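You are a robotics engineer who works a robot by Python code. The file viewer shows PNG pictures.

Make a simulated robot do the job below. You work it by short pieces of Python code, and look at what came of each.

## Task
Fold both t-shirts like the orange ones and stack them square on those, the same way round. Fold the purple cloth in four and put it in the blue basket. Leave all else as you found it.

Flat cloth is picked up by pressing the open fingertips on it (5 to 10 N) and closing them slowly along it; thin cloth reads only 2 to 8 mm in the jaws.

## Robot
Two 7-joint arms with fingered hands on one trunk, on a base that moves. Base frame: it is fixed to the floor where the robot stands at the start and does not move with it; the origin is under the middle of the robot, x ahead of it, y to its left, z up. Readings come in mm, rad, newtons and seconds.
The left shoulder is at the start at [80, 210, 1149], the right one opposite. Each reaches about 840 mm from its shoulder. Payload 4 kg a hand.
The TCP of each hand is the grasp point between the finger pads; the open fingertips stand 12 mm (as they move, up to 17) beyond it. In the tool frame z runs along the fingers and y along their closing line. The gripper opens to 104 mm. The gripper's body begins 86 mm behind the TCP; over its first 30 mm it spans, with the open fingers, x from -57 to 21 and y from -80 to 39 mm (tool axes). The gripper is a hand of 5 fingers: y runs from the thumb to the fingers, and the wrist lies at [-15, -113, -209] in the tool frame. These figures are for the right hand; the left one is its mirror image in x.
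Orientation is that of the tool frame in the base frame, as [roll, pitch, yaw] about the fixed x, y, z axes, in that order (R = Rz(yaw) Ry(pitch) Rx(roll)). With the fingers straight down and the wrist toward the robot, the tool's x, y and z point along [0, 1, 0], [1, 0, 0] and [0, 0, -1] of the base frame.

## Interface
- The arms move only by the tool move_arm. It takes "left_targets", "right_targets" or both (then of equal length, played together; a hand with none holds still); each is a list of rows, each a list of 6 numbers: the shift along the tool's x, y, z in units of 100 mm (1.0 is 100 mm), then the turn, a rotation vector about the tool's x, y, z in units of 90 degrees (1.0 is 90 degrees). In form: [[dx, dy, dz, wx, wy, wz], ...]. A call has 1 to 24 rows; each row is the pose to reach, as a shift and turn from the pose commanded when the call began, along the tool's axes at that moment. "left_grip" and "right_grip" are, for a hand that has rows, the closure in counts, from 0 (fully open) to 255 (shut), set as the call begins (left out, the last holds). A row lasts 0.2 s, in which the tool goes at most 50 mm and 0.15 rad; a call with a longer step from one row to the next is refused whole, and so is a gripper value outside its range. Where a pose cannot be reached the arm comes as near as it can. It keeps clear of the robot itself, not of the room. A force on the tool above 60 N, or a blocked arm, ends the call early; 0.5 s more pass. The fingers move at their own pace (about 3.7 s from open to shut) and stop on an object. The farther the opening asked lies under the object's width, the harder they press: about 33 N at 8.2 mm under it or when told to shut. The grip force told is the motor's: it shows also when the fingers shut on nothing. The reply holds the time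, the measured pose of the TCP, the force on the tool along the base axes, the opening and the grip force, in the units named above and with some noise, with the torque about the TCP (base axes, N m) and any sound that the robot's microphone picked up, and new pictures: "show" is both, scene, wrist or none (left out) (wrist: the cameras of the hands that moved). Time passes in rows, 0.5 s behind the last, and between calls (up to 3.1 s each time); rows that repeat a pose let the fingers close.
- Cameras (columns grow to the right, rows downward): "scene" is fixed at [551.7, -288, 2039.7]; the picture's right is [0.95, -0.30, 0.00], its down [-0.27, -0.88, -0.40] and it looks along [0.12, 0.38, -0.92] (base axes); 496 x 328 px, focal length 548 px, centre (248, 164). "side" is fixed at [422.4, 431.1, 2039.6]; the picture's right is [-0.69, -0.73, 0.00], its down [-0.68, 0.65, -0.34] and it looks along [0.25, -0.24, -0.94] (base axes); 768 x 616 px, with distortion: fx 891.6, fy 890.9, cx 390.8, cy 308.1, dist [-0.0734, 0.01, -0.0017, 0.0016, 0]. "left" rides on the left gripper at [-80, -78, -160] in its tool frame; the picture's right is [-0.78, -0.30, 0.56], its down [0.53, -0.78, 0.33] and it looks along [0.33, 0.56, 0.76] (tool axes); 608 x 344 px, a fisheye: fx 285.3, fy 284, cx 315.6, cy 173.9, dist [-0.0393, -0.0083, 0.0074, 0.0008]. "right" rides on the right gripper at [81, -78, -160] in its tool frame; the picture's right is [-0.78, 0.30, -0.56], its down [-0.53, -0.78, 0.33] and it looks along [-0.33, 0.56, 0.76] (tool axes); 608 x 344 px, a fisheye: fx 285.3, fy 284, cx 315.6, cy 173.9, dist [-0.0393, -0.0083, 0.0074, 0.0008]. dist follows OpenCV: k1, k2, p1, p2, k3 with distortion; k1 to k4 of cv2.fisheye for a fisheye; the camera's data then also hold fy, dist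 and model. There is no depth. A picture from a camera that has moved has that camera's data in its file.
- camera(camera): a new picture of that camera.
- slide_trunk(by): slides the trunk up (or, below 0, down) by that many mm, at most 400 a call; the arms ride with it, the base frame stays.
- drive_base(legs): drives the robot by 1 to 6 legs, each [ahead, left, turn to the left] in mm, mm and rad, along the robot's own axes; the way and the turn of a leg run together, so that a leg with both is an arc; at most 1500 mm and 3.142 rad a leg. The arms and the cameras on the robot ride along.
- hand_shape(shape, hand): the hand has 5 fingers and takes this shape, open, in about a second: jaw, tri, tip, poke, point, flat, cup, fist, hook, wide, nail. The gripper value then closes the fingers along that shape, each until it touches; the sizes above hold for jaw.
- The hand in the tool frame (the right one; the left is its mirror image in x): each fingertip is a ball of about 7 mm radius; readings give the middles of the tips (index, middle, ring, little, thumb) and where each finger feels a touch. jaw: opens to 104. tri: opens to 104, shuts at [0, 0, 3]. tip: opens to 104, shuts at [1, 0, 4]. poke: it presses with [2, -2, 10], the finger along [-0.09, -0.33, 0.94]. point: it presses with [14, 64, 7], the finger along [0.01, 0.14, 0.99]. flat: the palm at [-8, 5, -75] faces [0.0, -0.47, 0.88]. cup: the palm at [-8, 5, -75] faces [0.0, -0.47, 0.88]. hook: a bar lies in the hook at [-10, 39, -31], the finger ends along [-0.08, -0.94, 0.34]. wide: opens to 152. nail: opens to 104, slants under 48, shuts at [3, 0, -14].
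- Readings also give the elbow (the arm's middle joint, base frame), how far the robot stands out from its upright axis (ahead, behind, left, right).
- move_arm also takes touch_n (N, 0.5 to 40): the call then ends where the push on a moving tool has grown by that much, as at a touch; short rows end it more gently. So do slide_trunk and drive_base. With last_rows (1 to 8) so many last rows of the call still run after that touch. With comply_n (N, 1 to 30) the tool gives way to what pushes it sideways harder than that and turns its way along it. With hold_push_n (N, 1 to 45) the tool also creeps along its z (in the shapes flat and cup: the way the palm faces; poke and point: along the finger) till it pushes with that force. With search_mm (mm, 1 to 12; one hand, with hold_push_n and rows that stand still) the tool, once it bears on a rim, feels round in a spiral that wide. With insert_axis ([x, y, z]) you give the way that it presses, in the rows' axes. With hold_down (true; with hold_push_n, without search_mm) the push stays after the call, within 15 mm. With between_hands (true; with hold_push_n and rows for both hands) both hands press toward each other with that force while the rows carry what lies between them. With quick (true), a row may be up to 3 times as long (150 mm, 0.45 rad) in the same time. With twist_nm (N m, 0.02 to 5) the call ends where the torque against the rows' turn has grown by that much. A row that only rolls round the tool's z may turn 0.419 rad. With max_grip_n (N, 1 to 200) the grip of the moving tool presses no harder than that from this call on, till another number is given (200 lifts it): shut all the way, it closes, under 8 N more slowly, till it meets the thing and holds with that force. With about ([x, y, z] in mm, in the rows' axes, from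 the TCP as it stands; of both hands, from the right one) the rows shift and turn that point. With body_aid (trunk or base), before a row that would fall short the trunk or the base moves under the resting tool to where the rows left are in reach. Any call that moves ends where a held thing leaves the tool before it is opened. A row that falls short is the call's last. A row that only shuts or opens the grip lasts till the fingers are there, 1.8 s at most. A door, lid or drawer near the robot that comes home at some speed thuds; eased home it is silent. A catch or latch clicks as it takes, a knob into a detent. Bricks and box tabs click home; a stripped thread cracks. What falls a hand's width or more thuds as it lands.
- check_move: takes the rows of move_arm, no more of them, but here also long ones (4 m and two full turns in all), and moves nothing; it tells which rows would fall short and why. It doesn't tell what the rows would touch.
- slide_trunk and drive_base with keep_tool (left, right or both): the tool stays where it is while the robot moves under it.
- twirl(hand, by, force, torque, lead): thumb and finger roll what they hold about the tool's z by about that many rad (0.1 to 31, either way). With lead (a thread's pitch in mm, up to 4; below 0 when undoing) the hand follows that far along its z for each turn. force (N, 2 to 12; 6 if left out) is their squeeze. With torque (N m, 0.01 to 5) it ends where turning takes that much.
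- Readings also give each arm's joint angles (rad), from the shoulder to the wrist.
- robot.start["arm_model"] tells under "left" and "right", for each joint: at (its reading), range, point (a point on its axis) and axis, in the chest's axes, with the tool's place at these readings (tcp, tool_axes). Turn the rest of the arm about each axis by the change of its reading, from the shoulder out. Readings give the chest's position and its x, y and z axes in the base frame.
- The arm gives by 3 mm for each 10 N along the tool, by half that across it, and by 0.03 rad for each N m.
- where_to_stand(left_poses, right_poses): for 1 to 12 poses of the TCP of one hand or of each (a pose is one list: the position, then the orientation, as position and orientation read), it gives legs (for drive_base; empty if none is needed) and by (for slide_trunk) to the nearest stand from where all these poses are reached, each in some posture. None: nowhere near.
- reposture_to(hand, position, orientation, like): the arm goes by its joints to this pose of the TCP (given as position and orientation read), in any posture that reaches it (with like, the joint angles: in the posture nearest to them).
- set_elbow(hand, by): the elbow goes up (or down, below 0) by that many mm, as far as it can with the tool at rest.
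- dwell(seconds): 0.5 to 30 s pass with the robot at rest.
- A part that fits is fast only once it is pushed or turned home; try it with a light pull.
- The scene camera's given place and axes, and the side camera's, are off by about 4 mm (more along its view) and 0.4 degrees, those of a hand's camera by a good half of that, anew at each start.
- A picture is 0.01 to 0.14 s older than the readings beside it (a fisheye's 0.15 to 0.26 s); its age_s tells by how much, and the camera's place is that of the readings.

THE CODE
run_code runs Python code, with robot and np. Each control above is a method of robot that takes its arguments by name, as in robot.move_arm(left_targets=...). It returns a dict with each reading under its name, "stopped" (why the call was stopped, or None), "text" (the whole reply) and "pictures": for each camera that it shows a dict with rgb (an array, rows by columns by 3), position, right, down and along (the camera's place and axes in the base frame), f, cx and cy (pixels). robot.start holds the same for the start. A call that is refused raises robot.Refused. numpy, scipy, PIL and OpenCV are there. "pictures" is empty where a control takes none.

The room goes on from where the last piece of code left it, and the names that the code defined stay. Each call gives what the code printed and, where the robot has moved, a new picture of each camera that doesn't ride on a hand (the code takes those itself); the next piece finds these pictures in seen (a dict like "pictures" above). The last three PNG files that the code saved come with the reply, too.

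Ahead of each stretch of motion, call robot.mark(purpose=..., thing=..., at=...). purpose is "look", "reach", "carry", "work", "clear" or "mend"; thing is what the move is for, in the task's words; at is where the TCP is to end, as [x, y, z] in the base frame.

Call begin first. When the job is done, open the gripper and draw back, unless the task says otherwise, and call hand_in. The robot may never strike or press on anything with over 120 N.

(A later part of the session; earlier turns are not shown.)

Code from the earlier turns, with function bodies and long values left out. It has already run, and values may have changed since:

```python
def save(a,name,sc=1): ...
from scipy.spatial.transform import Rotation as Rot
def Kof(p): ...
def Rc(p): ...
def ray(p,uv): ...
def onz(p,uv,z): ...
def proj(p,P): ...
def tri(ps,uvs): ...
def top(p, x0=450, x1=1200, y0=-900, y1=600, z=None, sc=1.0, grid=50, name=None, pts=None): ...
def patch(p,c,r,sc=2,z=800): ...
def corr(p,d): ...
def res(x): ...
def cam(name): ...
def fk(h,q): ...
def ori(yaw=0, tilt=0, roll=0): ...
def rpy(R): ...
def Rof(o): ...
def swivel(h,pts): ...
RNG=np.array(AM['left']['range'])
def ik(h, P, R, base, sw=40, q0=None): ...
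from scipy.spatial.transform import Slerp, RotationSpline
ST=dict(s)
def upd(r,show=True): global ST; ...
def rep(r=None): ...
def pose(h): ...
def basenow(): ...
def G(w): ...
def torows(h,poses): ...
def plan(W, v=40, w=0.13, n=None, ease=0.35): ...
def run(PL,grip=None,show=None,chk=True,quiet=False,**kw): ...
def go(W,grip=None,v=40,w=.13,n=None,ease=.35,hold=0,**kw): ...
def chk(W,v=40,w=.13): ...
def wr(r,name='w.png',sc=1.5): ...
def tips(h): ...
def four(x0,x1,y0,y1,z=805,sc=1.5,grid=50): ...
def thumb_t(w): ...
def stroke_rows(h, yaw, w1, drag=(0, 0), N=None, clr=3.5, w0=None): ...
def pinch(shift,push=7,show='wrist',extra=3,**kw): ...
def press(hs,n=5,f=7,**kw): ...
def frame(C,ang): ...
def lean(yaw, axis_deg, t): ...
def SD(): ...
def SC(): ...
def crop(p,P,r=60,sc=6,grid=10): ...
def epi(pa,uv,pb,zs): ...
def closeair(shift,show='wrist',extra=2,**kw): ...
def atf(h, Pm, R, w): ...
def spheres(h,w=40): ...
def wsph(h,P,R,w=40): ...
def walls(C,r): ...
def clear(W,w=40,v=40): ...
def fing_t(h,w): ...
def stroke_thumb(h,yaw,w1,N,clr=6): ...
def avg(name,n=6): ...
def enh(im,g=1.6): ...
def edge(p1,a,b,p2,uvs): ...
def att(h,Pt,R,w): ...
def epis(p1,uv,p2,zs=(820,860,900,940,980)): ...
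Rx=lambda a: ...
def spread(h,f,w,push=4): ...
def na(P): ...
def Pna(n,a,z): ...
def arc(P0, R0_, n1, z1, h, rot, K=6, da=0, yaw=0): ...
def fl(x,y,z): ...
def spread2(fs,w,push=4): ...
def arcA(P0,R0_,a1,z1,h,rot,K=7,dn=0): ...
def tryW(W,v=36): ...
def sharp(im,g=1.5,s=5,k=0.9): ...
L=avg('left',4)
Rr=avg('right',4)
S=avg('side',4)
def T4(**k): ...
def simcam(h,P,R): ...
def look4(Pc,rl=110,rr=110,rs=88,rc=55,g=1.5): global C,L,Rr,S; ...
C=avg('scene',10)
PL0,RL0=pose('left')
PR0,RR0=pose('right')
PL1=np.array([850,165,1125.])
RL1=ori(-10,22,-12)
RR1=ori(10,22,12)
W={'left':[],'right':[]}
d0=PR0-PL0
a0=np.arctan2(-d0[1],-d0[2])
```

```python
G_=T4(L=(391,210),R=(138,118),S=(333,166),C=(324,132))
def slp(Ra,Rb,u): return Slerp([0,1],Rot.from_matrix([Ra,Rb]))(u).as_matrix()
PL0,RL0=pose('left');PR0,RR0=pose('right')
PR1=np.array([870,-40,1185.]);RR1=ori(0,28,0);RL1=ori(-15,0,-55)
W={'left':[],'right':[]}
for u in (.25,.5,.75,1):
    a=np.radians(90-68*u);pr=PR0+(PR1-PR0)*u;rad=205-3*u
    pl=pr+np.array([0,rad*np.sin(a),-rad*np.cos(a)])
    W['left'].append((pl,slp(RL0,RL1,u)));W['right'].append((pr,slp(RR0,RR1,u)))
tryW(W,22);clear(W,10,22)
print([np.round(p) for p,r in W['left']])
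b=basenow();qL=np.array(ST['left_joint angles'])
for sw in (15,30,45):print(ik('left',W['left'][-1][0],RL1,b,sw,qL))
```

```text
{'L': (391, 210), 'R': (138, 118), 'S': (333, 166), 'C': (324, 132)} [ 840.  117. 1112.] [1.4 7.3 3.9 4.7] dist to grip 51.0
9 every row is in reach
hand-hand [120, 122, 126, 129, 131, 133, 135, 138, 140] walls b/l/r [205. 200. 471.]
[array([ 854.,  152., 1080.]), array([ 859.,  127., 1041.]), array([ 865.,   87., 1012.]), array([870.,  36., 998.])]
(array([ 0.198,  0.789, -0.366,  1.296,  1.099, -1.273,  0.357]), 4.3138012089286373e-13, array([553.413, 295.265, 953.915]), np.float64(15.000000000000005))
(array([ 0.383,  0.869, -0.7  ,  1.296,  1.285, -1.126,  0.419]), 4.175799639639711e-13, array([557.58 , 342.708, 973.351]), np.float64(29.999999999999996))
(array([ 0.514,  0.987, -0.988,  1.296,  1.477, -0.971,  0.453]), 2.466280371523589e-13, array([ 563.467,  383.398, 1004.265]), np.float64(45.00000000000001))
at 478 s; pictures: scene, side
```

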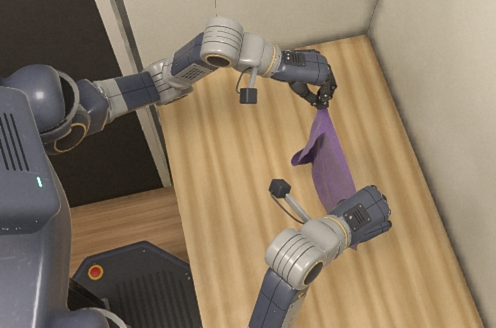

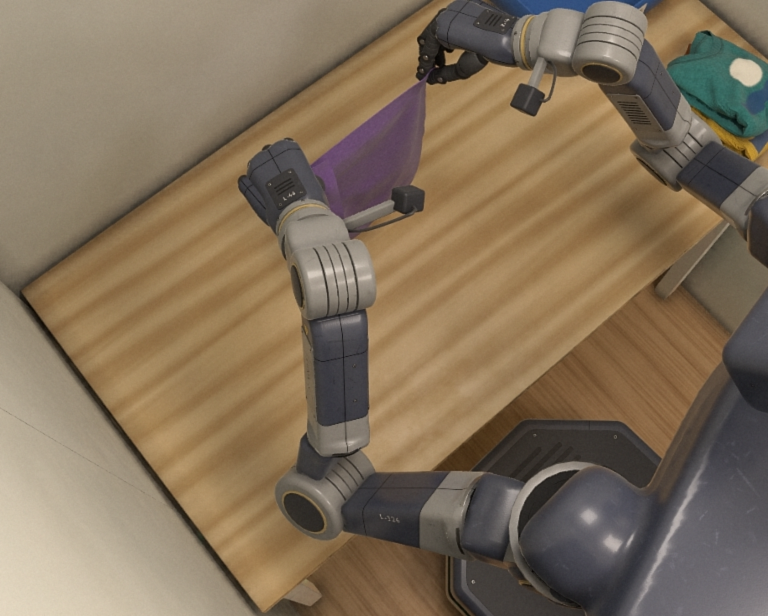

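```python
robot.mark(purpose='mend',thing='purple cloth, regrip at the true corner',at=[875,100,975])
r=go(W,v=24,ease=.6)
P,R=pose('left')
RL2=ori(-15,0,-62)
rowsW=plan({'left':[(P+np.array([8,72,-10]),RL2)]},v=16,ease=.6)['left']
r=run({'left':[(P,R)]*3+rowsW},grip={'left':34})
_=[cam('scene') for i in range(10)]
look4([870,0,990],140,140,130,75,1.5)
print(ST['left_fingertips'],ST['right_fingertips'])
```

```text
t 480.5 stopped None base [281.4, 39.9, 0.001] chest [285.6, 38.3, 1178.1]
  l [869.7, 36.1, 998.2] F [-0.8, 3.4, 5.8] w 0.0 g 16.3 el [554.0, 303.0, 954.0] q [0.23, 0.79, -0.42, 1.33, 1.12, -1.27, 0.38]
  r [870.6, -41.5, 1183.6] F [0.5, -0.1, -3.4] w 0.0 g 15.9 el [638.0, -241.0, 1082.0] q [0.2, 1.3, -0.7, 1.74, 0.25, -1.75, 0.67]
   {"left joints allow a turn about the tool's z of": [1.396, -2.094], "right joints allow a turn about the tool's z of": [0.524, -2.618], 'stops so far': 1}
t 484.3 stopped None base [281.4, 39.9, 0.001] chest [285.3, 38.7, 1178.1]
  l [877.3, 108.1, 987.2] F [-1.7, 0.7, 3.1] w 34.2 g 0.0 el [541.0, 319.0, 947.0] q [0.34, 0.76, -0.31, 1.22, 1.28, -1.35, 0.2]
  r [870.0, -41.1, 1184.8] F [-0.2, -0.2, -0.8] w 0.0 g 15.9 el [638.0, -241.0, 1083.0] q [0.2, 1.3, -0.7, 1.74, 0.25, -1.75, 0.67]
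   {"left joints allow a turn about the tool's z of": [1.222, -2.094], 'stops so far': 1}
[[-6.3, 23.4, 4.2], [11.7, 24.3, 3.8], [27.4, 23.5, 0.4], [42.0, 26.0, -11.6], [0.2, -24.9, 2.5]] [[3.9, 5.9, 5.0], [-11.2, 1.0, 3.4], [-27.5, -0.6, -0.1], [-43.0, 0.9, -11.4], [-1.2, -5.6, 2.7]]
at 485 s; pictures: scene, side, t1.png, t2.png
```

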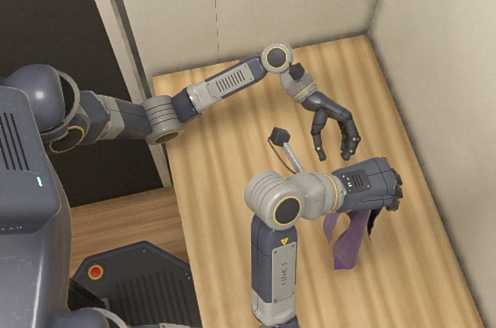

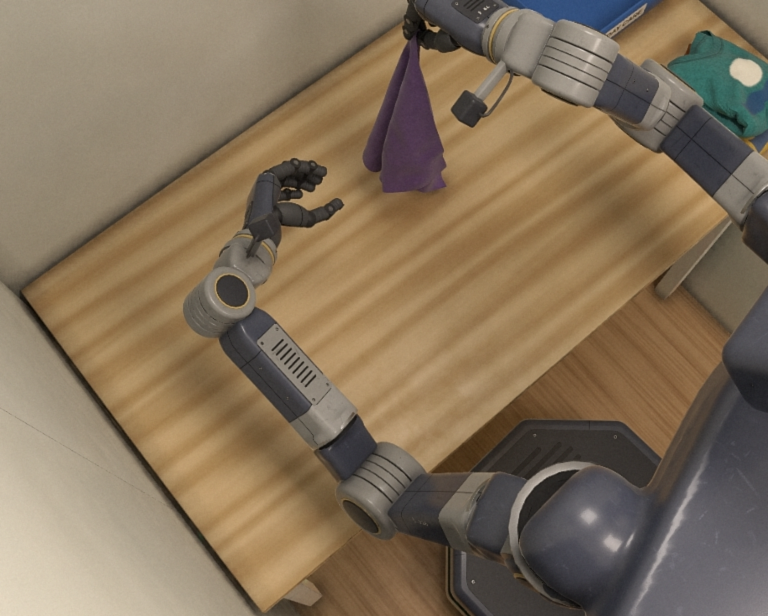

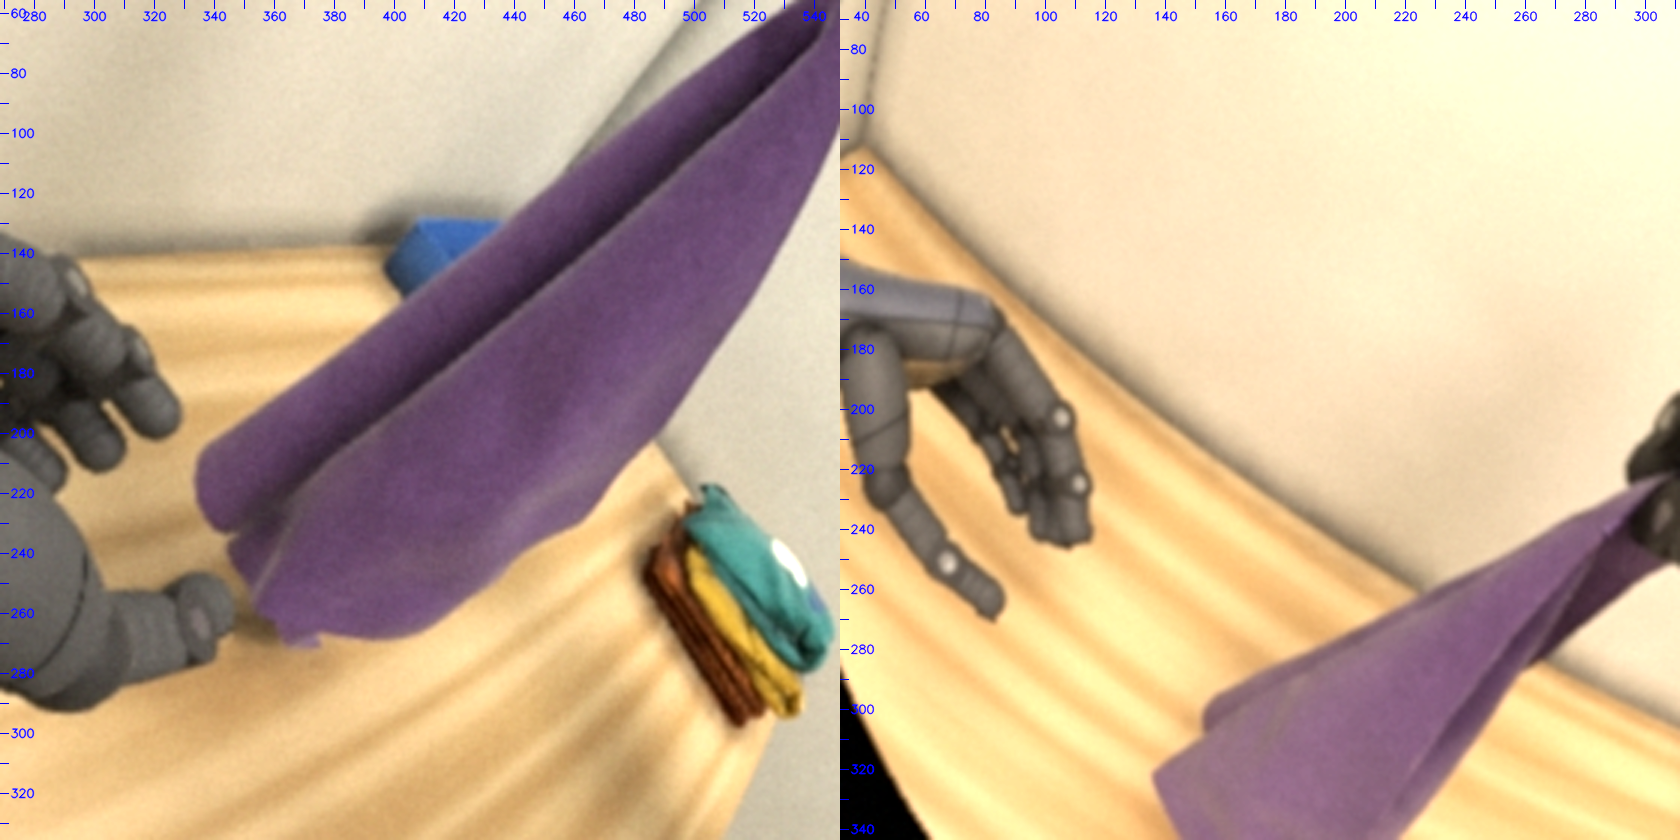

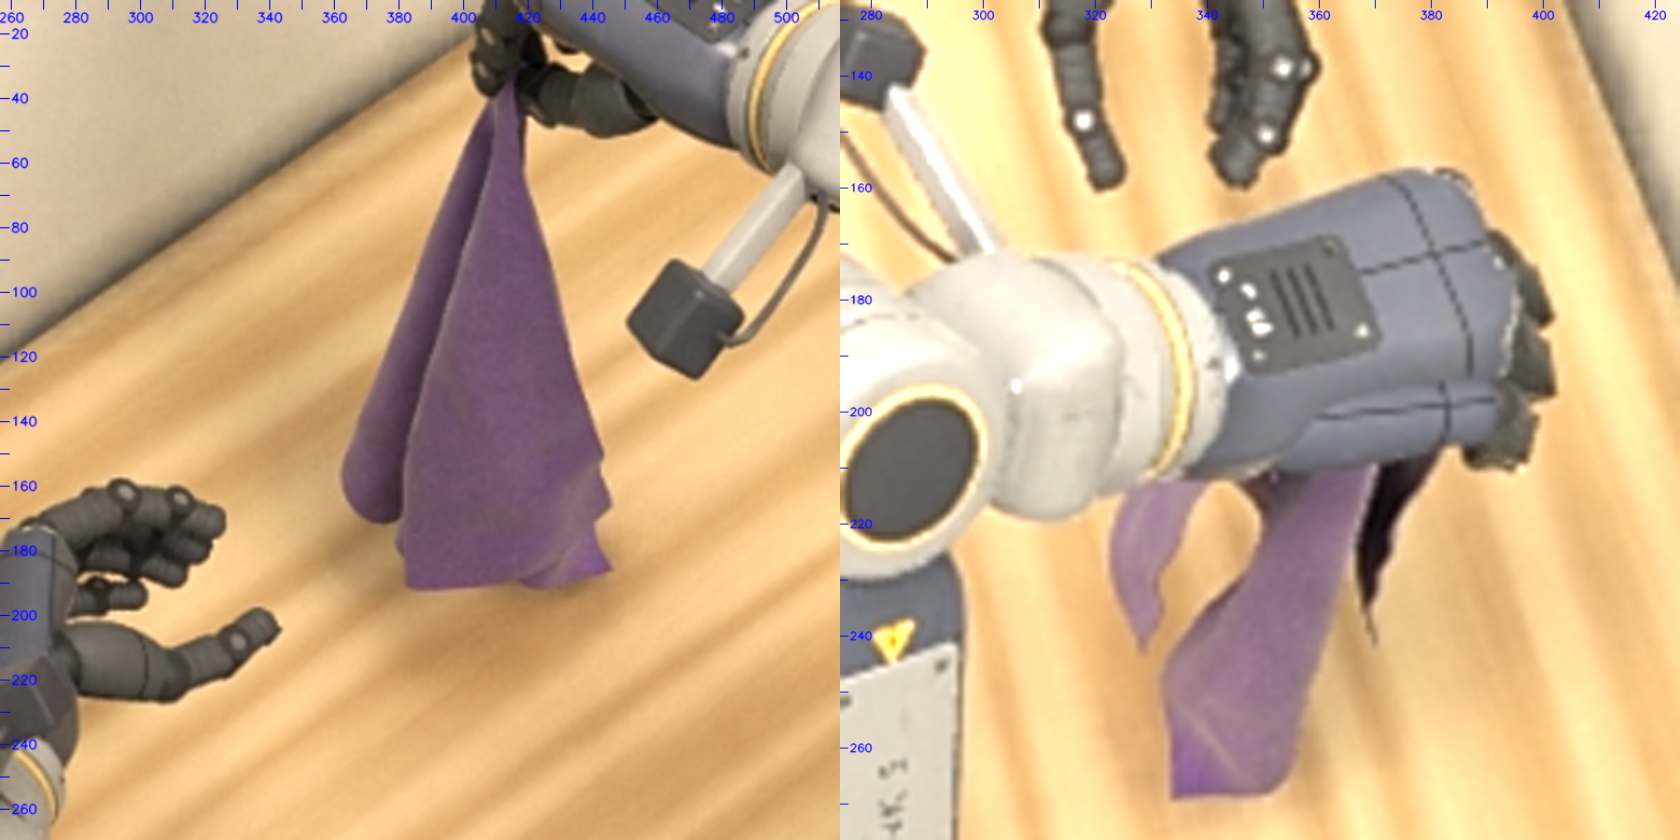

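```python
_=[cam('scene') for i in range(4)]
look4([850,-50,900],84,105,60,47,1.7)
save(np.hstack([enh(L['rgb'],1.4),enh(Rr['rgb'],1.4)]),'t3.png',1.5)
```

```text
at 485 s; pictures: t1.png, t2.png, t3.png
```

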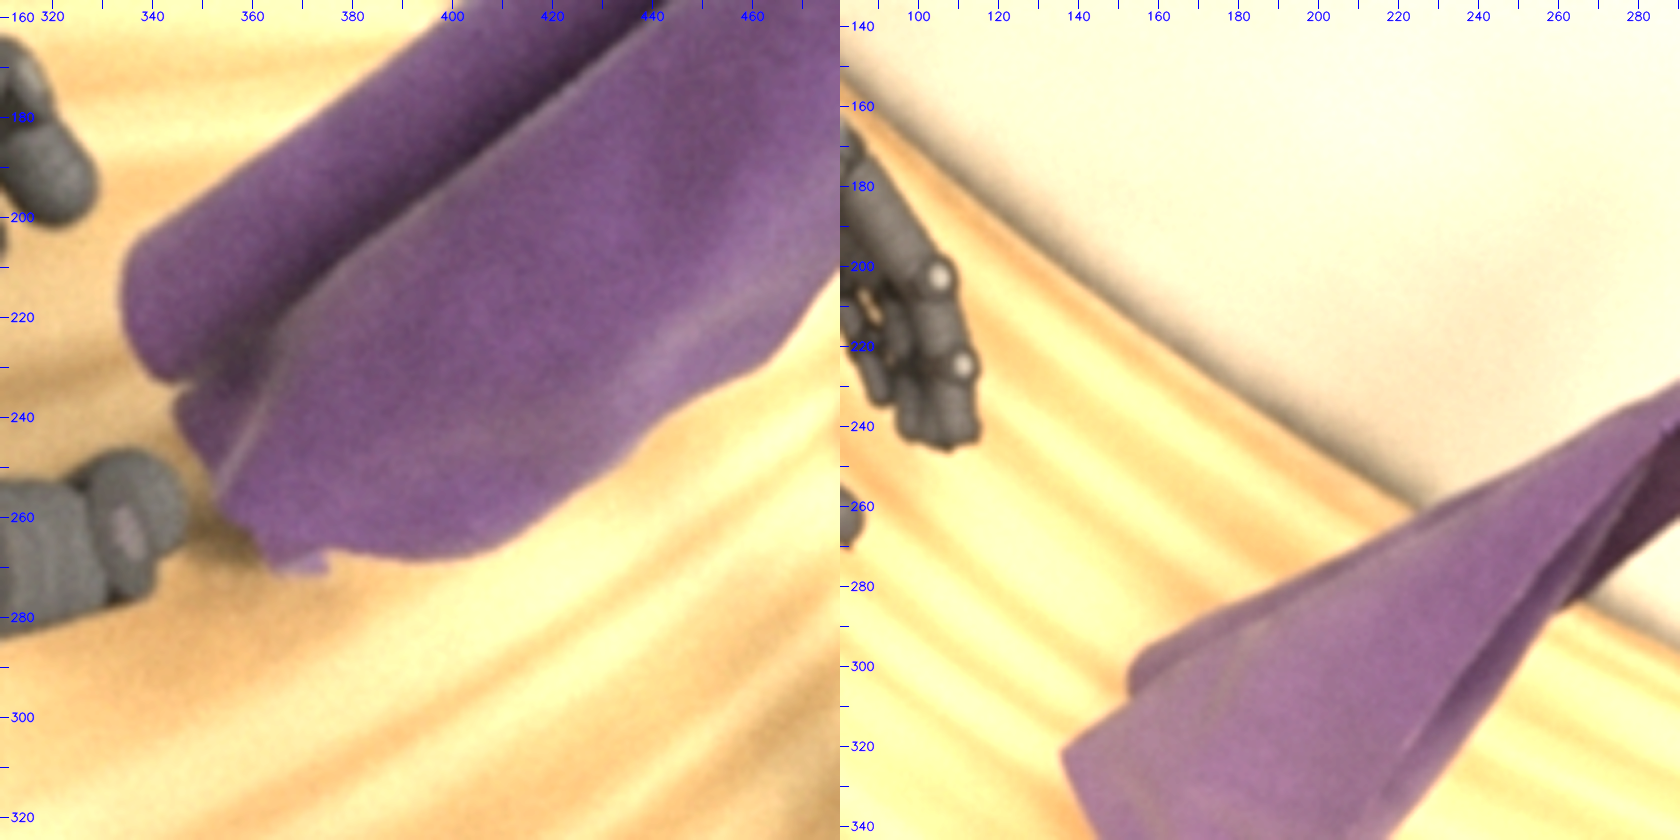

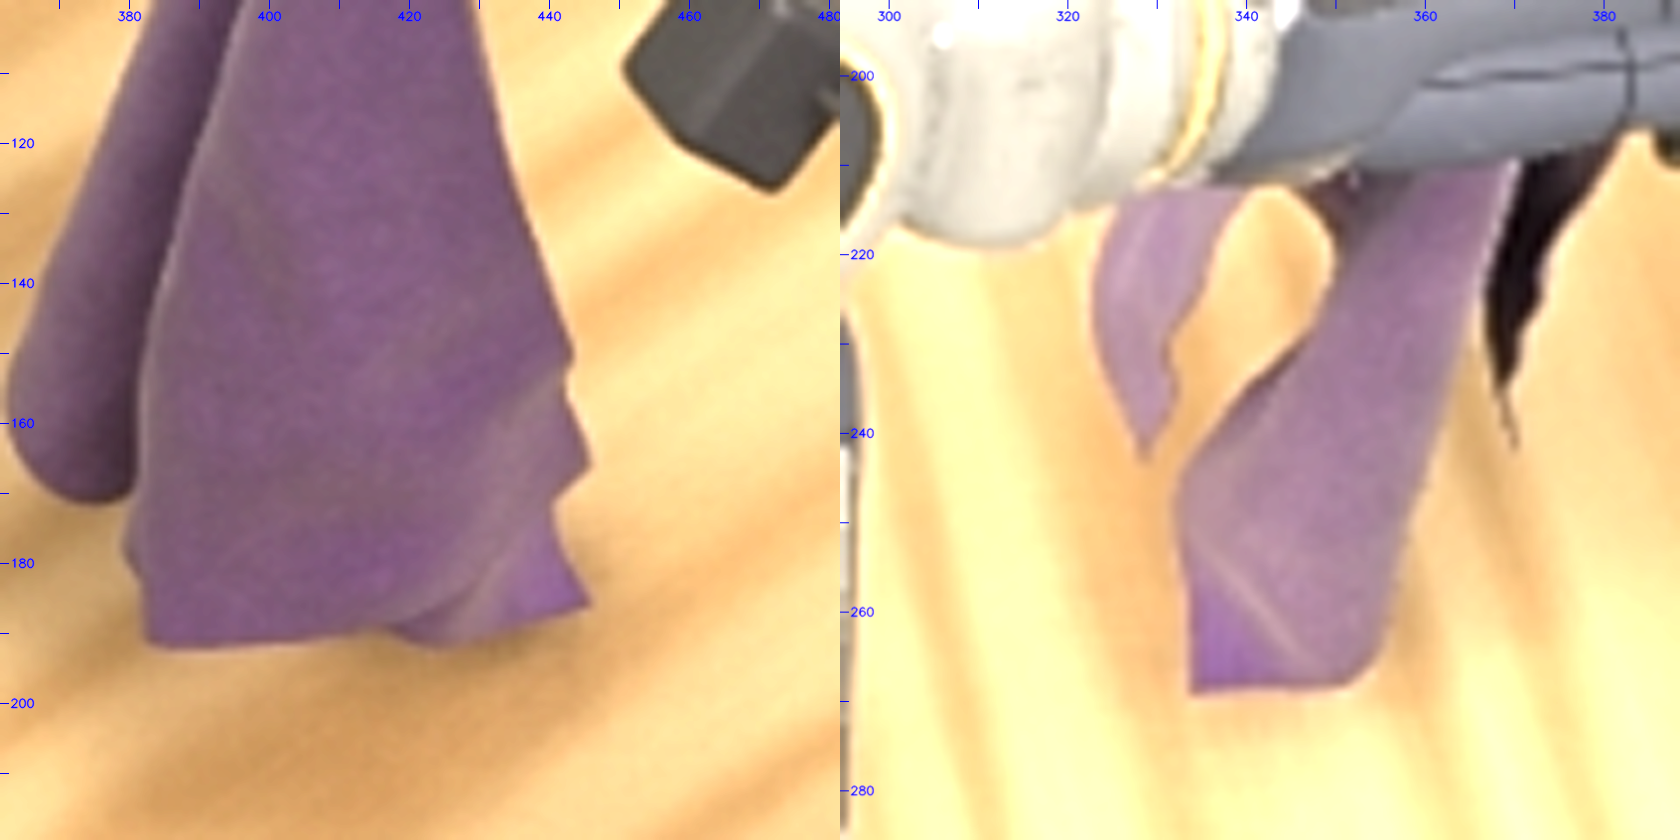

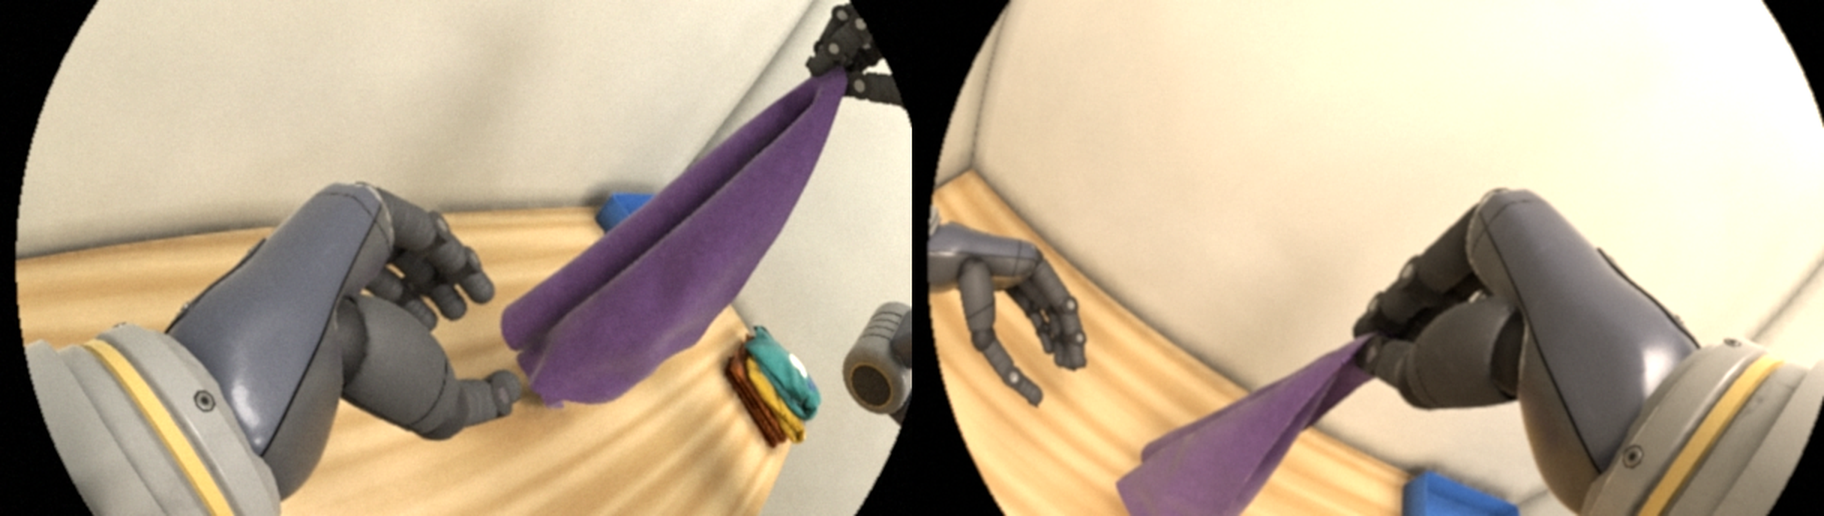

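```python
Gp=T4(S=(445.5,166),C=(328.5,243))
print(proj(L,Gp),proj(Rr,Gp))
T4(S=(443,151),C=(331,230),L=(462,230))
T4(S=(445.5,166),L=(440,240));T4(S=(445.5,166),L=(435,247))
T4(S=(382,191),L=(354,257),R=(136,322))
T4(S=(446,186),C=(334,269),L=(375,271))
T4(S=(364,160),L=(334,215),R=(153,302))
for z in (900,920,940,960):
    X=np.array(onz(C,[370,242],z)).ravel();print(X.round(0),proj(L,X).round(0),proj(S,X).round(0),proj(Rr,X).round(0),np.linalg.norm(X-pose('right')[0]).round(0))
print(pose('right')[0])
```

```text
{'S': (445.5, 166), 'C': (328.5, 243)} [810. -54. 931.] [0.3 0.3] dist to grip 184.0
[[430.049 253.818]] [[189.879 371.505]]
{'S': (443, 151), 'C': (331, 230), 'L': (462, 230)} [810. -43. 990.] [2.3 0.9 1.4] dist to grip 166.0
{'S': (445.5, 166), 'L': (440, 240)} [810. -49. 953.] [7.9 7.9] dist to grip 174.0
{'S': (445.5, 166), 'L': (435, 247)} [810. -52. 942.] [4.1 4.1] dist to grip 179.0
{'S': (382, 191), 'L': (354, 257), 'R': (136, 322)} [854.  27. 905.] [1.2 3.4 2.3] dist to grip 118.0
{'S': (446, 186), 'C': (334, 269), 'L': (375, 271)} [832. -87. 800.] [1.5 0.6 2. ] dist to grip 274.0
{'S': (364, 160), 'L': (334, 215), 'R': (153, 302)} [905.  13. 901.] [3.6 6.  9.3] dist to grip 131.0
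[904. -72. 900.] [[380. 204.]] [[407. 128.]] [[207. 324.]] 288.0
[898. -75. 920.] [[393. 198.]] [[413. 122.]] [[214. 325.]] 268.0
[891. -79. 940.] [[407. 192.]] [[418. 116.]] [[221. 326.]] 249.0
[885. -83. 960.] [[421. 186.]] [[423. 109.]] [[229. 327.]] 229.0
[ 870.   -41.1 1184.8]
at 485 s; pictures: none, as the robot has not moved
```

```python
print(ST['trunk travel left (down, up)'],ST['stands out'])
def armpts(h,q,b):
    Rb=Rot.from_euler('z',b[2]).as_matrix();o=np.array([b[0],b[1],b[3]]);p,r,pts=fk(h,q);return np.array(pts)@Rb.T+o
b=basenow()
print(armpts('left',np.array(ST['left_joint angles']),b).round(0))
```

```text
[-553.0, 287.0] [660.0, 270.0, 340.0, 350.0]
[[ 359.  248. 1249.]
 [ 359.  248. 1179.]
 [ 417.  269. 1114.]
 [ 539.  319.  948.]
 [ 621.  317. 1001.]
 [ 811.  322. 1076.]
 [ 839.  264. 1050.]]
at 485 s; pictures: none, as the robot has not moved
```

```python
def armsph(h,q,b,P,R,w=30):
    A=armpts(h,q,b);S=[];r=[]
    for a,c,rad in((A[1],A[3],55),(A[3],A[5],48),(A[5],A[6],45)):
        n=max(2,int(np.linalg.norm(c-a)/30))
        for u in np.linspace(0,1,n):S.append(a+(c-a)*u);r.append(rad)
    s2,r2=wsph(h,P,R,w)
    return np.vstack([S,s2]),np.r_[r,r2]
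def gap(a,c): return float((np.linalg.norm(a[0][:,None]-c[0][None],axis=2)-a[1][:,None]-c[1][None]).min())
def marg(q): return float(np.minimum(q-RNG[:,0],RNG[:,1]-q).min())
qL=np.array(ST['left_joint angles']);qR=np.array(ST['right_joint angles'])
Grel=Gp-pose('right')[0]
def Rz(a): return Rot.from_euler('z',a,degrees=True).as_matrix()
for cz in (1178,1260):
  bb=(b[0],b[1],b[2],cz)
  for th,y in ((0,160),(0,100),(-20,100),(-20,40),(-35,40),(-35,-20),(-50,-60)):
    PR=np.array([880,y,1205.]);RR=ori(th,28,0)
    PLg=PR+Rz(th)@(Grel+[0,18,17]);RL=ori(th-15,0,65)
    out=[]
    for swr in (30,60):
        q1,e1,el1,_=ik('right',PR,RR,bb,swr,qR);q2,e2,el2,_=ik('left',PLg,RL,bb,35,np.array([.2,.9,-.7,1.7,-.2,-1.2,1.3]))
        out.append((round(e1,1),round(marg(q1),2),round(e2,1),round(marg(q2),2),round(gap(armsph('right',q1,bb,PR,RR),armsph('left',q2,bb,PLg,RL)))))
    print(cz,th,y,out,q1.round(1),q2.round(1),el2.round(0))
```

```text
1178 0 160 [(0.0, 0.36, 0.0, 0.19, -31), (0.0, 0.36, 0.0, 0.19, 46)] [-0.3  1.6 -1.   1.2  0.2 -1.6  1. ] [ 0.   0.7 -1.   1.6 -0.7 -1.8 -0. ] [549. 266. 947.]
1178 0 100 [(0.0, 0.3, 0.0, 0.14, -58), (0.0, 0.32, 0.0, 0.14, 35)] [-0.1  1.6 -0.9  1.4  0.3 -1.7  0.9] [-0.2  0.8 -0.9  1.4 -0.7 -1.9  0. ] [563. 218. 960.]
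1178 -20 100 [(0.0, 0.17, 0.0, 0.43, -25), (0.0, 0.12, 0.0, 0.43, 59)] [-0.3  1.6 -1.   1.1  0.  -1.9  1.1] [ 0.1  0.7 -1.1  1.7 -0.6 -1.6 -0.2] [531. 291. 936.]
1178 -20 40 [(0.0, 0.13, 0.0, 0.37, -49), (0.0, 0.08, 0.0, 0.37, 51)] [-0.1  1.6 -0.9  1.3  0.1 -1.9  1.1] [-0.1  0.7 -1.   1.6 -0.6 -1.6 -0.1] [549. 242. 946.]
1178 -35 40 [(0.0, 0.05, 0.0, 0.64, -8), (0.1, 0.03, 0.0, 0.64, 2)] [-0.4  1.4 -0.6  1.1 -0.5 -2.   0.9] [ 0.2  0.6 -1.1  1.8 -0.4 -1.4 -0.3] [526. 298. 933.]
1178 -35 -20 [(0.0, 0.03, 0.0, 0.58, -34), (0.1, 0.03, 0.0, 0.58, -33)] [-0.3  1.4 -0.5  1.3 -0.6 -2.   0.8] [-0.1  0.7 -1.   1.6 -0.5 -1.4 -0.2] [546. 249. 943.]
1178 -50 -60 [(0.0, 0.03, 0.0, 0.84, -38), (0.1, 0.03, 0.0, 0.84, -38)] [-0.4  1.4 -0.3  1.1 -0.9 -2.   0.8] [ 0.   0.7 -1.   1.7 -0.3 -1.2 -0.4] [541. 270. 940.]
1260 0 160 [(0.0, 0.43, 0.0, 0.31, 2), (0.0, 0.41, 0.0, 0.31, 74)] [-0.2  1.4 -1.   1.3  0.1 -1.6  1.1] [ 0.1  0.6 -1.1  1.4 -0.7 -1.7  0.2] [ 523.  276. 1010.]
1260 0 100 [(0.0, 0.39, 0.0, 0.26, -21), (0.0, 0.39, 0.0, 0.26, 66)] [-0.   1.4 -1.1  1.5  0.2 -1.6  1.1] [-0.2  0.7 -1.   1.3 -0.7 -1.8  0.2] [ 540.  227. 1022.]
1260 -20 100 [(0.0, 0.22, 0.0, 0.58, 7), (0.0, 0.15, 0.0, 0.58, 86)] [-0.3  1.4 -1.   1.2  0.  -1.9  1.2] [ 0.2  0.5 -1.3  1.6 -0.7 -1.4  0. ] [ 501.  304. 1002.]
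1260 -20 40 [(0.0, 0.19, 0.0, 0.51, -18), (0.0, 0.13, 0.0, 0.51, 77)] [-0.1  1.4 -1.1  1.4  0.  -1.9  1.2] [-0.1  0.6 -1.1  1.4 -0.7 -1.5  0.1] [ 524.  256. 1010.]
1260 -35 40 [(0.0, 0.08, 0.0, 0.81, 21), (0.0, 0.03, 0.0, 0.81, 48)] [-0.3  1.3 -0.7  1.2 -0.4 -2.   1.1] [ 0.3  0.5 -1.3  1.6 -0.6 -1.2 -0.1] [ 495.  312. 1000.]
1260 -35 -20 [(0.0, 0.07, 0.0, 0.73, -2), (0.1, 0.03, 0.0, 0.73, 21)] [-0.2  1.2 -0.7  1.4 -0.5 -2.   1. ] [-0.   0.6 -1.1  1.5 -0.6 -1.3 -0. ] [ 520.  264. 1007.]
1260 -50 -60 [(0.0, 0.03, 0.0, 1.02, -1), (0.1, 0.03, 0.0, 1.02, 0)] [-0.4  1.2 -0.4  1.2 -0.9 -2.   0.9] [ 0.1  0.6 -1.2  1.5 -0.5 -1.  -0.2] [ 513.  283. 1005.]
at 485 s; pictures: none, as the robot has not moved
```

```python
Arel=np.array([896,-76,925.])-pose('right')[0]
for cz in (1178,1260):
  bb=(b[0],b[1],b[2],cz)
  for th,x,y,tl in ((80,760,40,28),(95,760,40,28),(110,760,40,28),(95,800,40,28),(110,800,80,28),(110,780,60,15)):
    PR=np.array([x,y,1205.]);RR=ori(th,tl,0)
    PLg=PR+Rz(th)@(Arel+[0,18,17]);RL=ori(th-180,0,-45)
    out=[]
    for swr in (30,60):
        q1,e1,el1,_=ik('right',PR,RR,bb,swr,np.array([.5,1.2,-1,1.2,1.2,-1.5,-.5]));q2,e2,el2,_=ik('left',PLg,RL,bb,40,np.array([.4,1.0,-.7,1.0,1.5,-1.3,-.3]))
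        out.append((round(e1,1),round(marg(q1),2),round(e2,1),round(marg(q2),2),round(gap(armsph('right',q1,bb,PR,RR),armsph('left',q2,bb,PLg,RL)))))
    print(cz,th,x,y,tl,out,q1.round(1),el1.round(0),q2.round(1),el2.round(0))
C=avg('scene',12);save(enh(crop(C,[880,-60,930],r=40,sc=11),2.2),'t1.png')
```

```text
1178 80 760 40 28 [(0.0, 0.47, 11.8, 0.03, 89), (0.0, 0.63, 11.8, 0.03, 89)] [ 0.6  1.5 -0.9  1.5  2.  -1.2 -0.5] [ 598. -352. 1156.] [-0.1  1.5 -2.1  0.1  2.8 -2.  -1.1] [ 659.  236. 1162.]
1178 95 760 40 28 [(0.0, 0.36, 0.0, 0.07, 89), (0.0, 0.59, 0.0, 0.07, 89)] [ 0.5  1.6 -1.   1.3  2.2 -1.4 -0.8] [ 615. -330. 1167.] [ 0.1  1.2 -0.7  0.5  1.6 -1.9 -0.7] [ 637.  282. 1069.]
1178 110 760 40 28 [(0.0, 0.18, 0.0, 0.26, 89), (0.0, 0.39, 0.0, 0.26, 89)] [ 0.4  1.6 -1.   1.   2.3 -1.6 -1. ] [ 634. -293. 1181.] [ 0.3  1.1 -0.8  0.9  1.7 -1.7 -0.4] [ 604.  335. 1028.]
1178 95 800 40 28 [(0.0, 0.34, 8.9, 0.03, 89), (0.0, 0.56, 8.9, 0.03, 89)] [ 0.4  1.6 -1.   1.   2.2 -1.4 -0.9] [ 627. -308. 1178.] [-0.1  1.4 -0.7  0.1  1.6 -1.9 -1. ] [ 653.  242. 1119.]
1178 110 800 80 28 [(0.0, 0.19, 0.0, 0.18, 89), (0.0, 0.35, 0.0, 0.18, 89)] [ 0.2  1.7 -1.   0.7  2.3 -1.7 -1.1] [ 652. -238. 1199.] [ 0.2  1.2 -0.7  0.6  1.7 -1.8 -0.6] [ 624.  326. 1060.]
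1178 110 780 60 15 [(0.0, 0.07, 0.0, 0.22, 85), (0.0, 0.26, 0.0, 0.22, 85)] [ 0.2  1.7 -1.   0.8  2.1 -1.7 -1. ] [ 649. -242. 1215.] [ 0.3  1.1 -0.8  0.7  1.7 -1.8 -0.5] [ 613.  332. 1042.]
1260 80 760 40 28 [(0.0, 0.55, 20.2, 0.03, 89), (0.0, 0.81, 20.2, 0.03, 89)] [ 0.7  1.4 -1.1  1.6  1.9 -1.1 -0.6] [ 579. -362. 1186.] [-0.1  1.3 -0.7  0.1  1.4 -1.9 -1.2] [ 643.  222. 1165.]
1260 95 760 40 28 [(0.0, 0.41, 0.0, 0.15, 89), (0.0, 0.71, 0.0, 0.15, 89)] [ 0.6  1.4 -1.1  1.4  2.1 -1.3 -0.9] [ 600. -341. 1197.] [-0.   1.2 -0.7  0.3  1.5 -1.9 -1. ] [ 632.  262. 1135.]
1260 110 760 40 28 [(0.0, 0.22, 0.0, 0.33, 89), (0.0, 0.46, 0.0, 0.33, 89)] [ 0.4  1.4 -1.   1.1  2.3 -1.5 -1.1] [ 624. -306. 1212.] [ 0.3  1.  -0.8  0.8  1.6 -1.7 -0.6] [ 591.  324. 1086.]
1260 95 800 40 28 [(0.0, 0.39, 19.4, 0.03, 89), (0.0, 0.66, 19.4, 0.03, 89)] [ 0.5  1.4 -1.   1.2  2.2 -1.3 -1. ] [ 615. -321. 1209.] [-0.1  1.3 -0.7  0.1  1.5 -1.8 -1.1] [ 643.  244. 1164.]
1260 110 800 80 28 [(0.0, 0.25, 0.0, 0.25, 89), (0.0, 0.44, 0.0, 0.25, 89)] [ 0.2  1.5 -1.   0.8  2.2 -1.6 -1.2] [ 647. -255. 1229.] [ 0.2  1.1 -0.7  0.4  1.6 -1.8 -0.8] [ 620.  308. 1124.]
1260 110 780 60 15 [(0.0, 0.14, 0.0, 0.29, 85), (0.0, 0.37, 0.0, 0.29, 85)] [ 0.3  1.5 -1.   1.   2.1 -1.6 -1.1] [ 645. -262. 1242.] [ 0.2  1.1 -0.8  0.6  1.6 -1.7 -0.7] [ 604.  318. 1101.]
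at 485 s; pictures: t1.png
```

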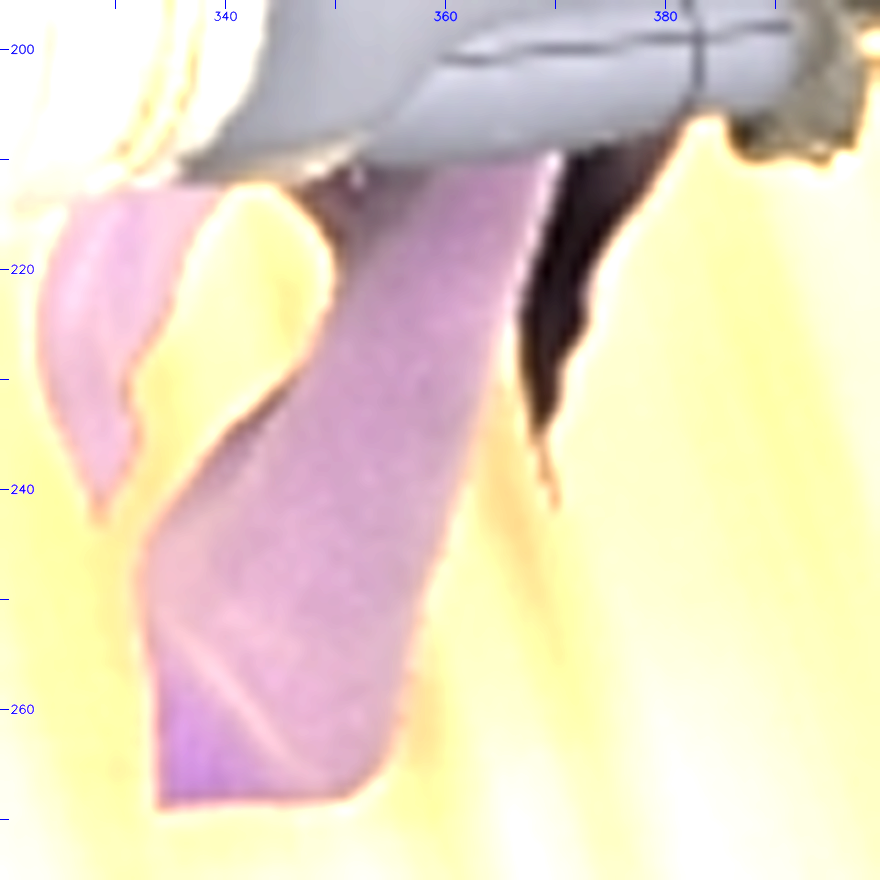

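```python
for cz in (1178,):
  bb=(b[0],b[1],b[2],cz)
  for hd,tl,ro,x,y in ((0,20,-50,890,-110),(10,20,-65,900,-120),(10,15,-80,900,-140),(25,15,-80,900,-120),(0,15,-80,900,-160)):
    PR=np.array([x,y,1210.]);RR=ori(hd,tl,ro)
    PLg=PR+np.array([10,20,-245]);RL=ori(hd+25,0,-65)
    out=[]
    for swr in (30,50,70):
        q1,e1,el1,_=ik('right',PR,RR,bb,swr,qR);q2,e2,el2,_=ik('left',PLg,RL,bb,30,qL)
        out.append((round(e1,1),round(marg(q1),2),round(e2,1),round(marg(q2),2),round(gap(armsph('right',q1,bb,PR,RR),armsph('left',q2,bb,PLg,RL)))))
    print(hd,tl,ro,x,y,out,q1.round(1),el1.round(0),q2.round(1),el2.round(0))
    chk({'right':[(PR,RR)]})
print(swivel('right',fk('right',qR)[2]))
```

```text
0 20 -50 890 -110 [(0.0, 0.16, 0.0, 1.08, 57), (0.3, 0.03, 0.0, 1.08, 98), (0.0, 0.03, 0.0, 1.08, 98)] [ 0.1  1.6 -1.2  1.3  0.1 -2.   0.4] [ 655. -223. 1187.] [-0.   0.7 -0.8  1.4 -0.1 -0.8  1.9] [540. 263. 939.]
8 every row is in reach
right fingertips at the last pose, as now bent (base frame): [[896.0, -111.0, 1206.0], [888.0, -120.0, 1216.0], [882.0, -128.0, 1230.0], [877.0, -128.0, 1249.0], [885.0, -113.0, 1207.0]]
10 20 -65 900 -120 [(0.0, 0.32, 0.0, 0.82, 13), (0.0, 0.19, 0.0, 0.82, 51), (0.0, 0.12, 0.0, 0.82, 72)] [ 0.1  1.5 -1.2  1.4 -0.1 -1.9  0.2] [ 653. -232. 1153.] [-0.2  0.7 -0.8  1.3 -0.3 -0.9  2.2] [548. 234. 945.]
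9 every row is in reach
right fingertips at the last pose, as now bent (base frame): [[906.0, -121.0, 1206.0], [899.0, -128.0, 1218.0], [893.0, -133.0, 1234.0], [888.0, -129.0, 1252.0], [895.0, -124.0, 1208.0]]
10 15 -80 900 -140 [(0.0, 0.39, 0.0, 0.79, -13), (0.0, 0.23, 0.0, 0.79, 19), (0.0, 0.13, 0.0, 0.79, 43)] [ 0.1  1.4 -1.2  1.4 -0.3 -1.9 -0. ] [ 651. -231. 1135.] [-0.2  0.7 -0.8  1.3 -0.4 -0.9  2.2] [551. 217. 949.]
11 every row is in reach
right fingertips at the last pose, as now bent (base frame): [[906.0, -143.0, 1206.0], [899.0, -146.0, 1220.0], [893.0, -146.0, 1236.0], [889.0, -137.0, 1253.0], [895.0, -144.0, 1209.0]]
25 15 -80 900 -120 [(0.0, 0.51, 0.0, 0.57, -26), (0.0, 0.37, 0.0, 0.57, 8), (0.0, 0.28, 0.0, 0.57, 47)] [ 0.3  1.4 -1.2  1.6 -0.2 -1.7 -0. ] [ 641. -263. 1127.] [-0.4  0.8 -0.7  1.2 -0.6 -1.2  2.4] [549. 192. 953.]
11 every row is in reach
right fingertips at the last pose, as now bent (base frame): [[907.0, -121.0, 1206.0], [900.0, -126.0, 1220.0], [895.0, -127.0, 1236.0], [889.0, -120.0, 1253.0], [896.0, -125.0, 1209.0]]
0 15 -80 900 -160 [(0.0, 0.32, 0.0, 0.99, -2), (0.0, 0.17, 0.0, 0.99, 24), (0.0, 0.06, 0.0, 0.99, 38)] [ 0.1  1.5 -1.2  1.2 -0.4 -1.9 -0. ] [ 654. -216. 1141.] [-0.2  0.8 -0.8  1.2 -0.2 -0.7  2. ] [557. 224. 954.]
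12 every row is in reach
right fingertips at the last pose, as now bent (base frame): [[905.0, -164.0, 1206.0], [898.0, -166.0, 1220.0], [892.0, -165.0, 1236.0], [890.0, -156.0, 1253.0], [894.0, -163.0, 1209.0]]
42.10816248489769
at 485 s; pictures: scene, side
```

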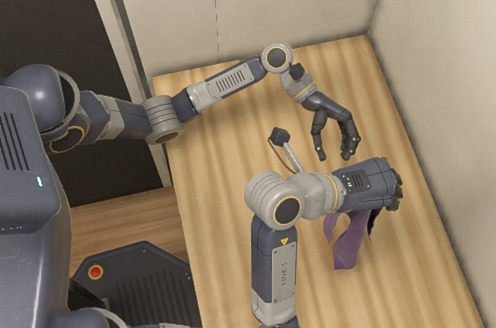

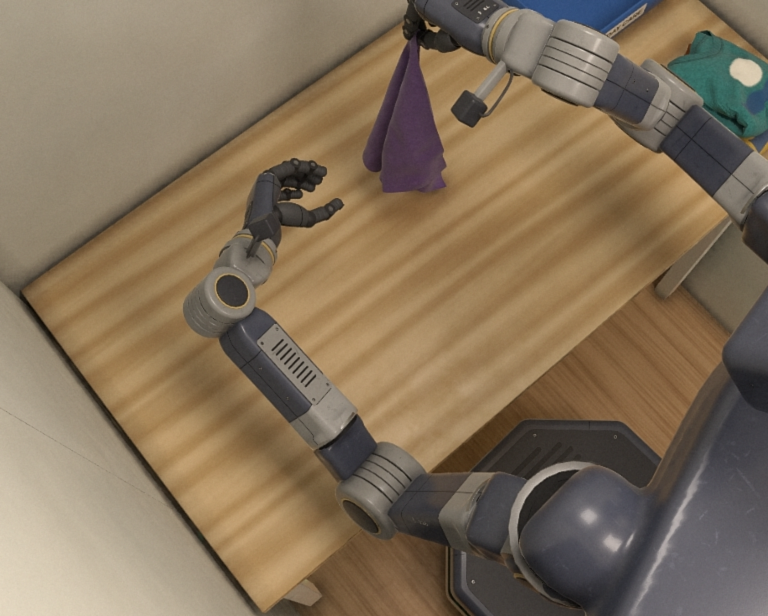

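```python
PR=np.array([900,-80,1214.]);RR=ori(10,20,-70)
P,R=pose('right')
W={'right':[(np.array([878,-50,1208.]),slp(R,RR,.22)),(PR,RR)]}
chk(W);clear(W,30)
robot.mark(purpose='mend',thing='purple cloth, uncurl the hanging corner',at=PR.tolist())
r=go(W,v=20,w=.11,ease=.6)
_=[cam('scene') for i in range(14)]
look4([890,-70,960],110,140,100,70,1.6)
print(ST['right_fingertips'])
```

```text
10 every row is in reach
right fingertips at the last pose, as now bent (base frame): [[907.0, -82.0, 1210.0], [899.0, -88.0, 1223.0], [892.0, -91.0, 1239.0], [887.0, -86.0, 1256.0], [895.0, -84.0, 1212.0]]
hand-hand [209, 200, 184, 166, 148, 131, 117, 107, 102, 101] walls b/l/r [187. 151. 554.]
t 487.7 stopped None base [281.4, 39.9, 0.001] chest [285.6, 39.0, 1177.7]
  l [878.4, 107.9, 986.7] F [-1.3, 1.6, 2.3] w 34.2 g 0.2 el [541.0, 319.0, 948.0] q [0.34, 0.76, -0.31, 1.21, 1.28, -1.35, 0.19]
  r [900.4, -80.3, 1213.9] F [-1.7, 0.2, 0.1] w 0.0 g 15.3 el [661.0, -199.0, 1186.0] q [0.03, 1.61, -1.34, 1.29, -0.06, -1.95, 0.25]
   {"right joints allow a turn about the tool's z of": [1.396, -1.745], 'stops so far': 1}
[[3.9, 5.9, 5.0], [-11.1, 1.9, 2.9], [-27.5, -0.6, -0.1], [-43.0, 0.9, -11.4], [-0.5, -4.0, 3.1]]
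at 492 s; pictures: scene, side, t1.png, t2.png
```

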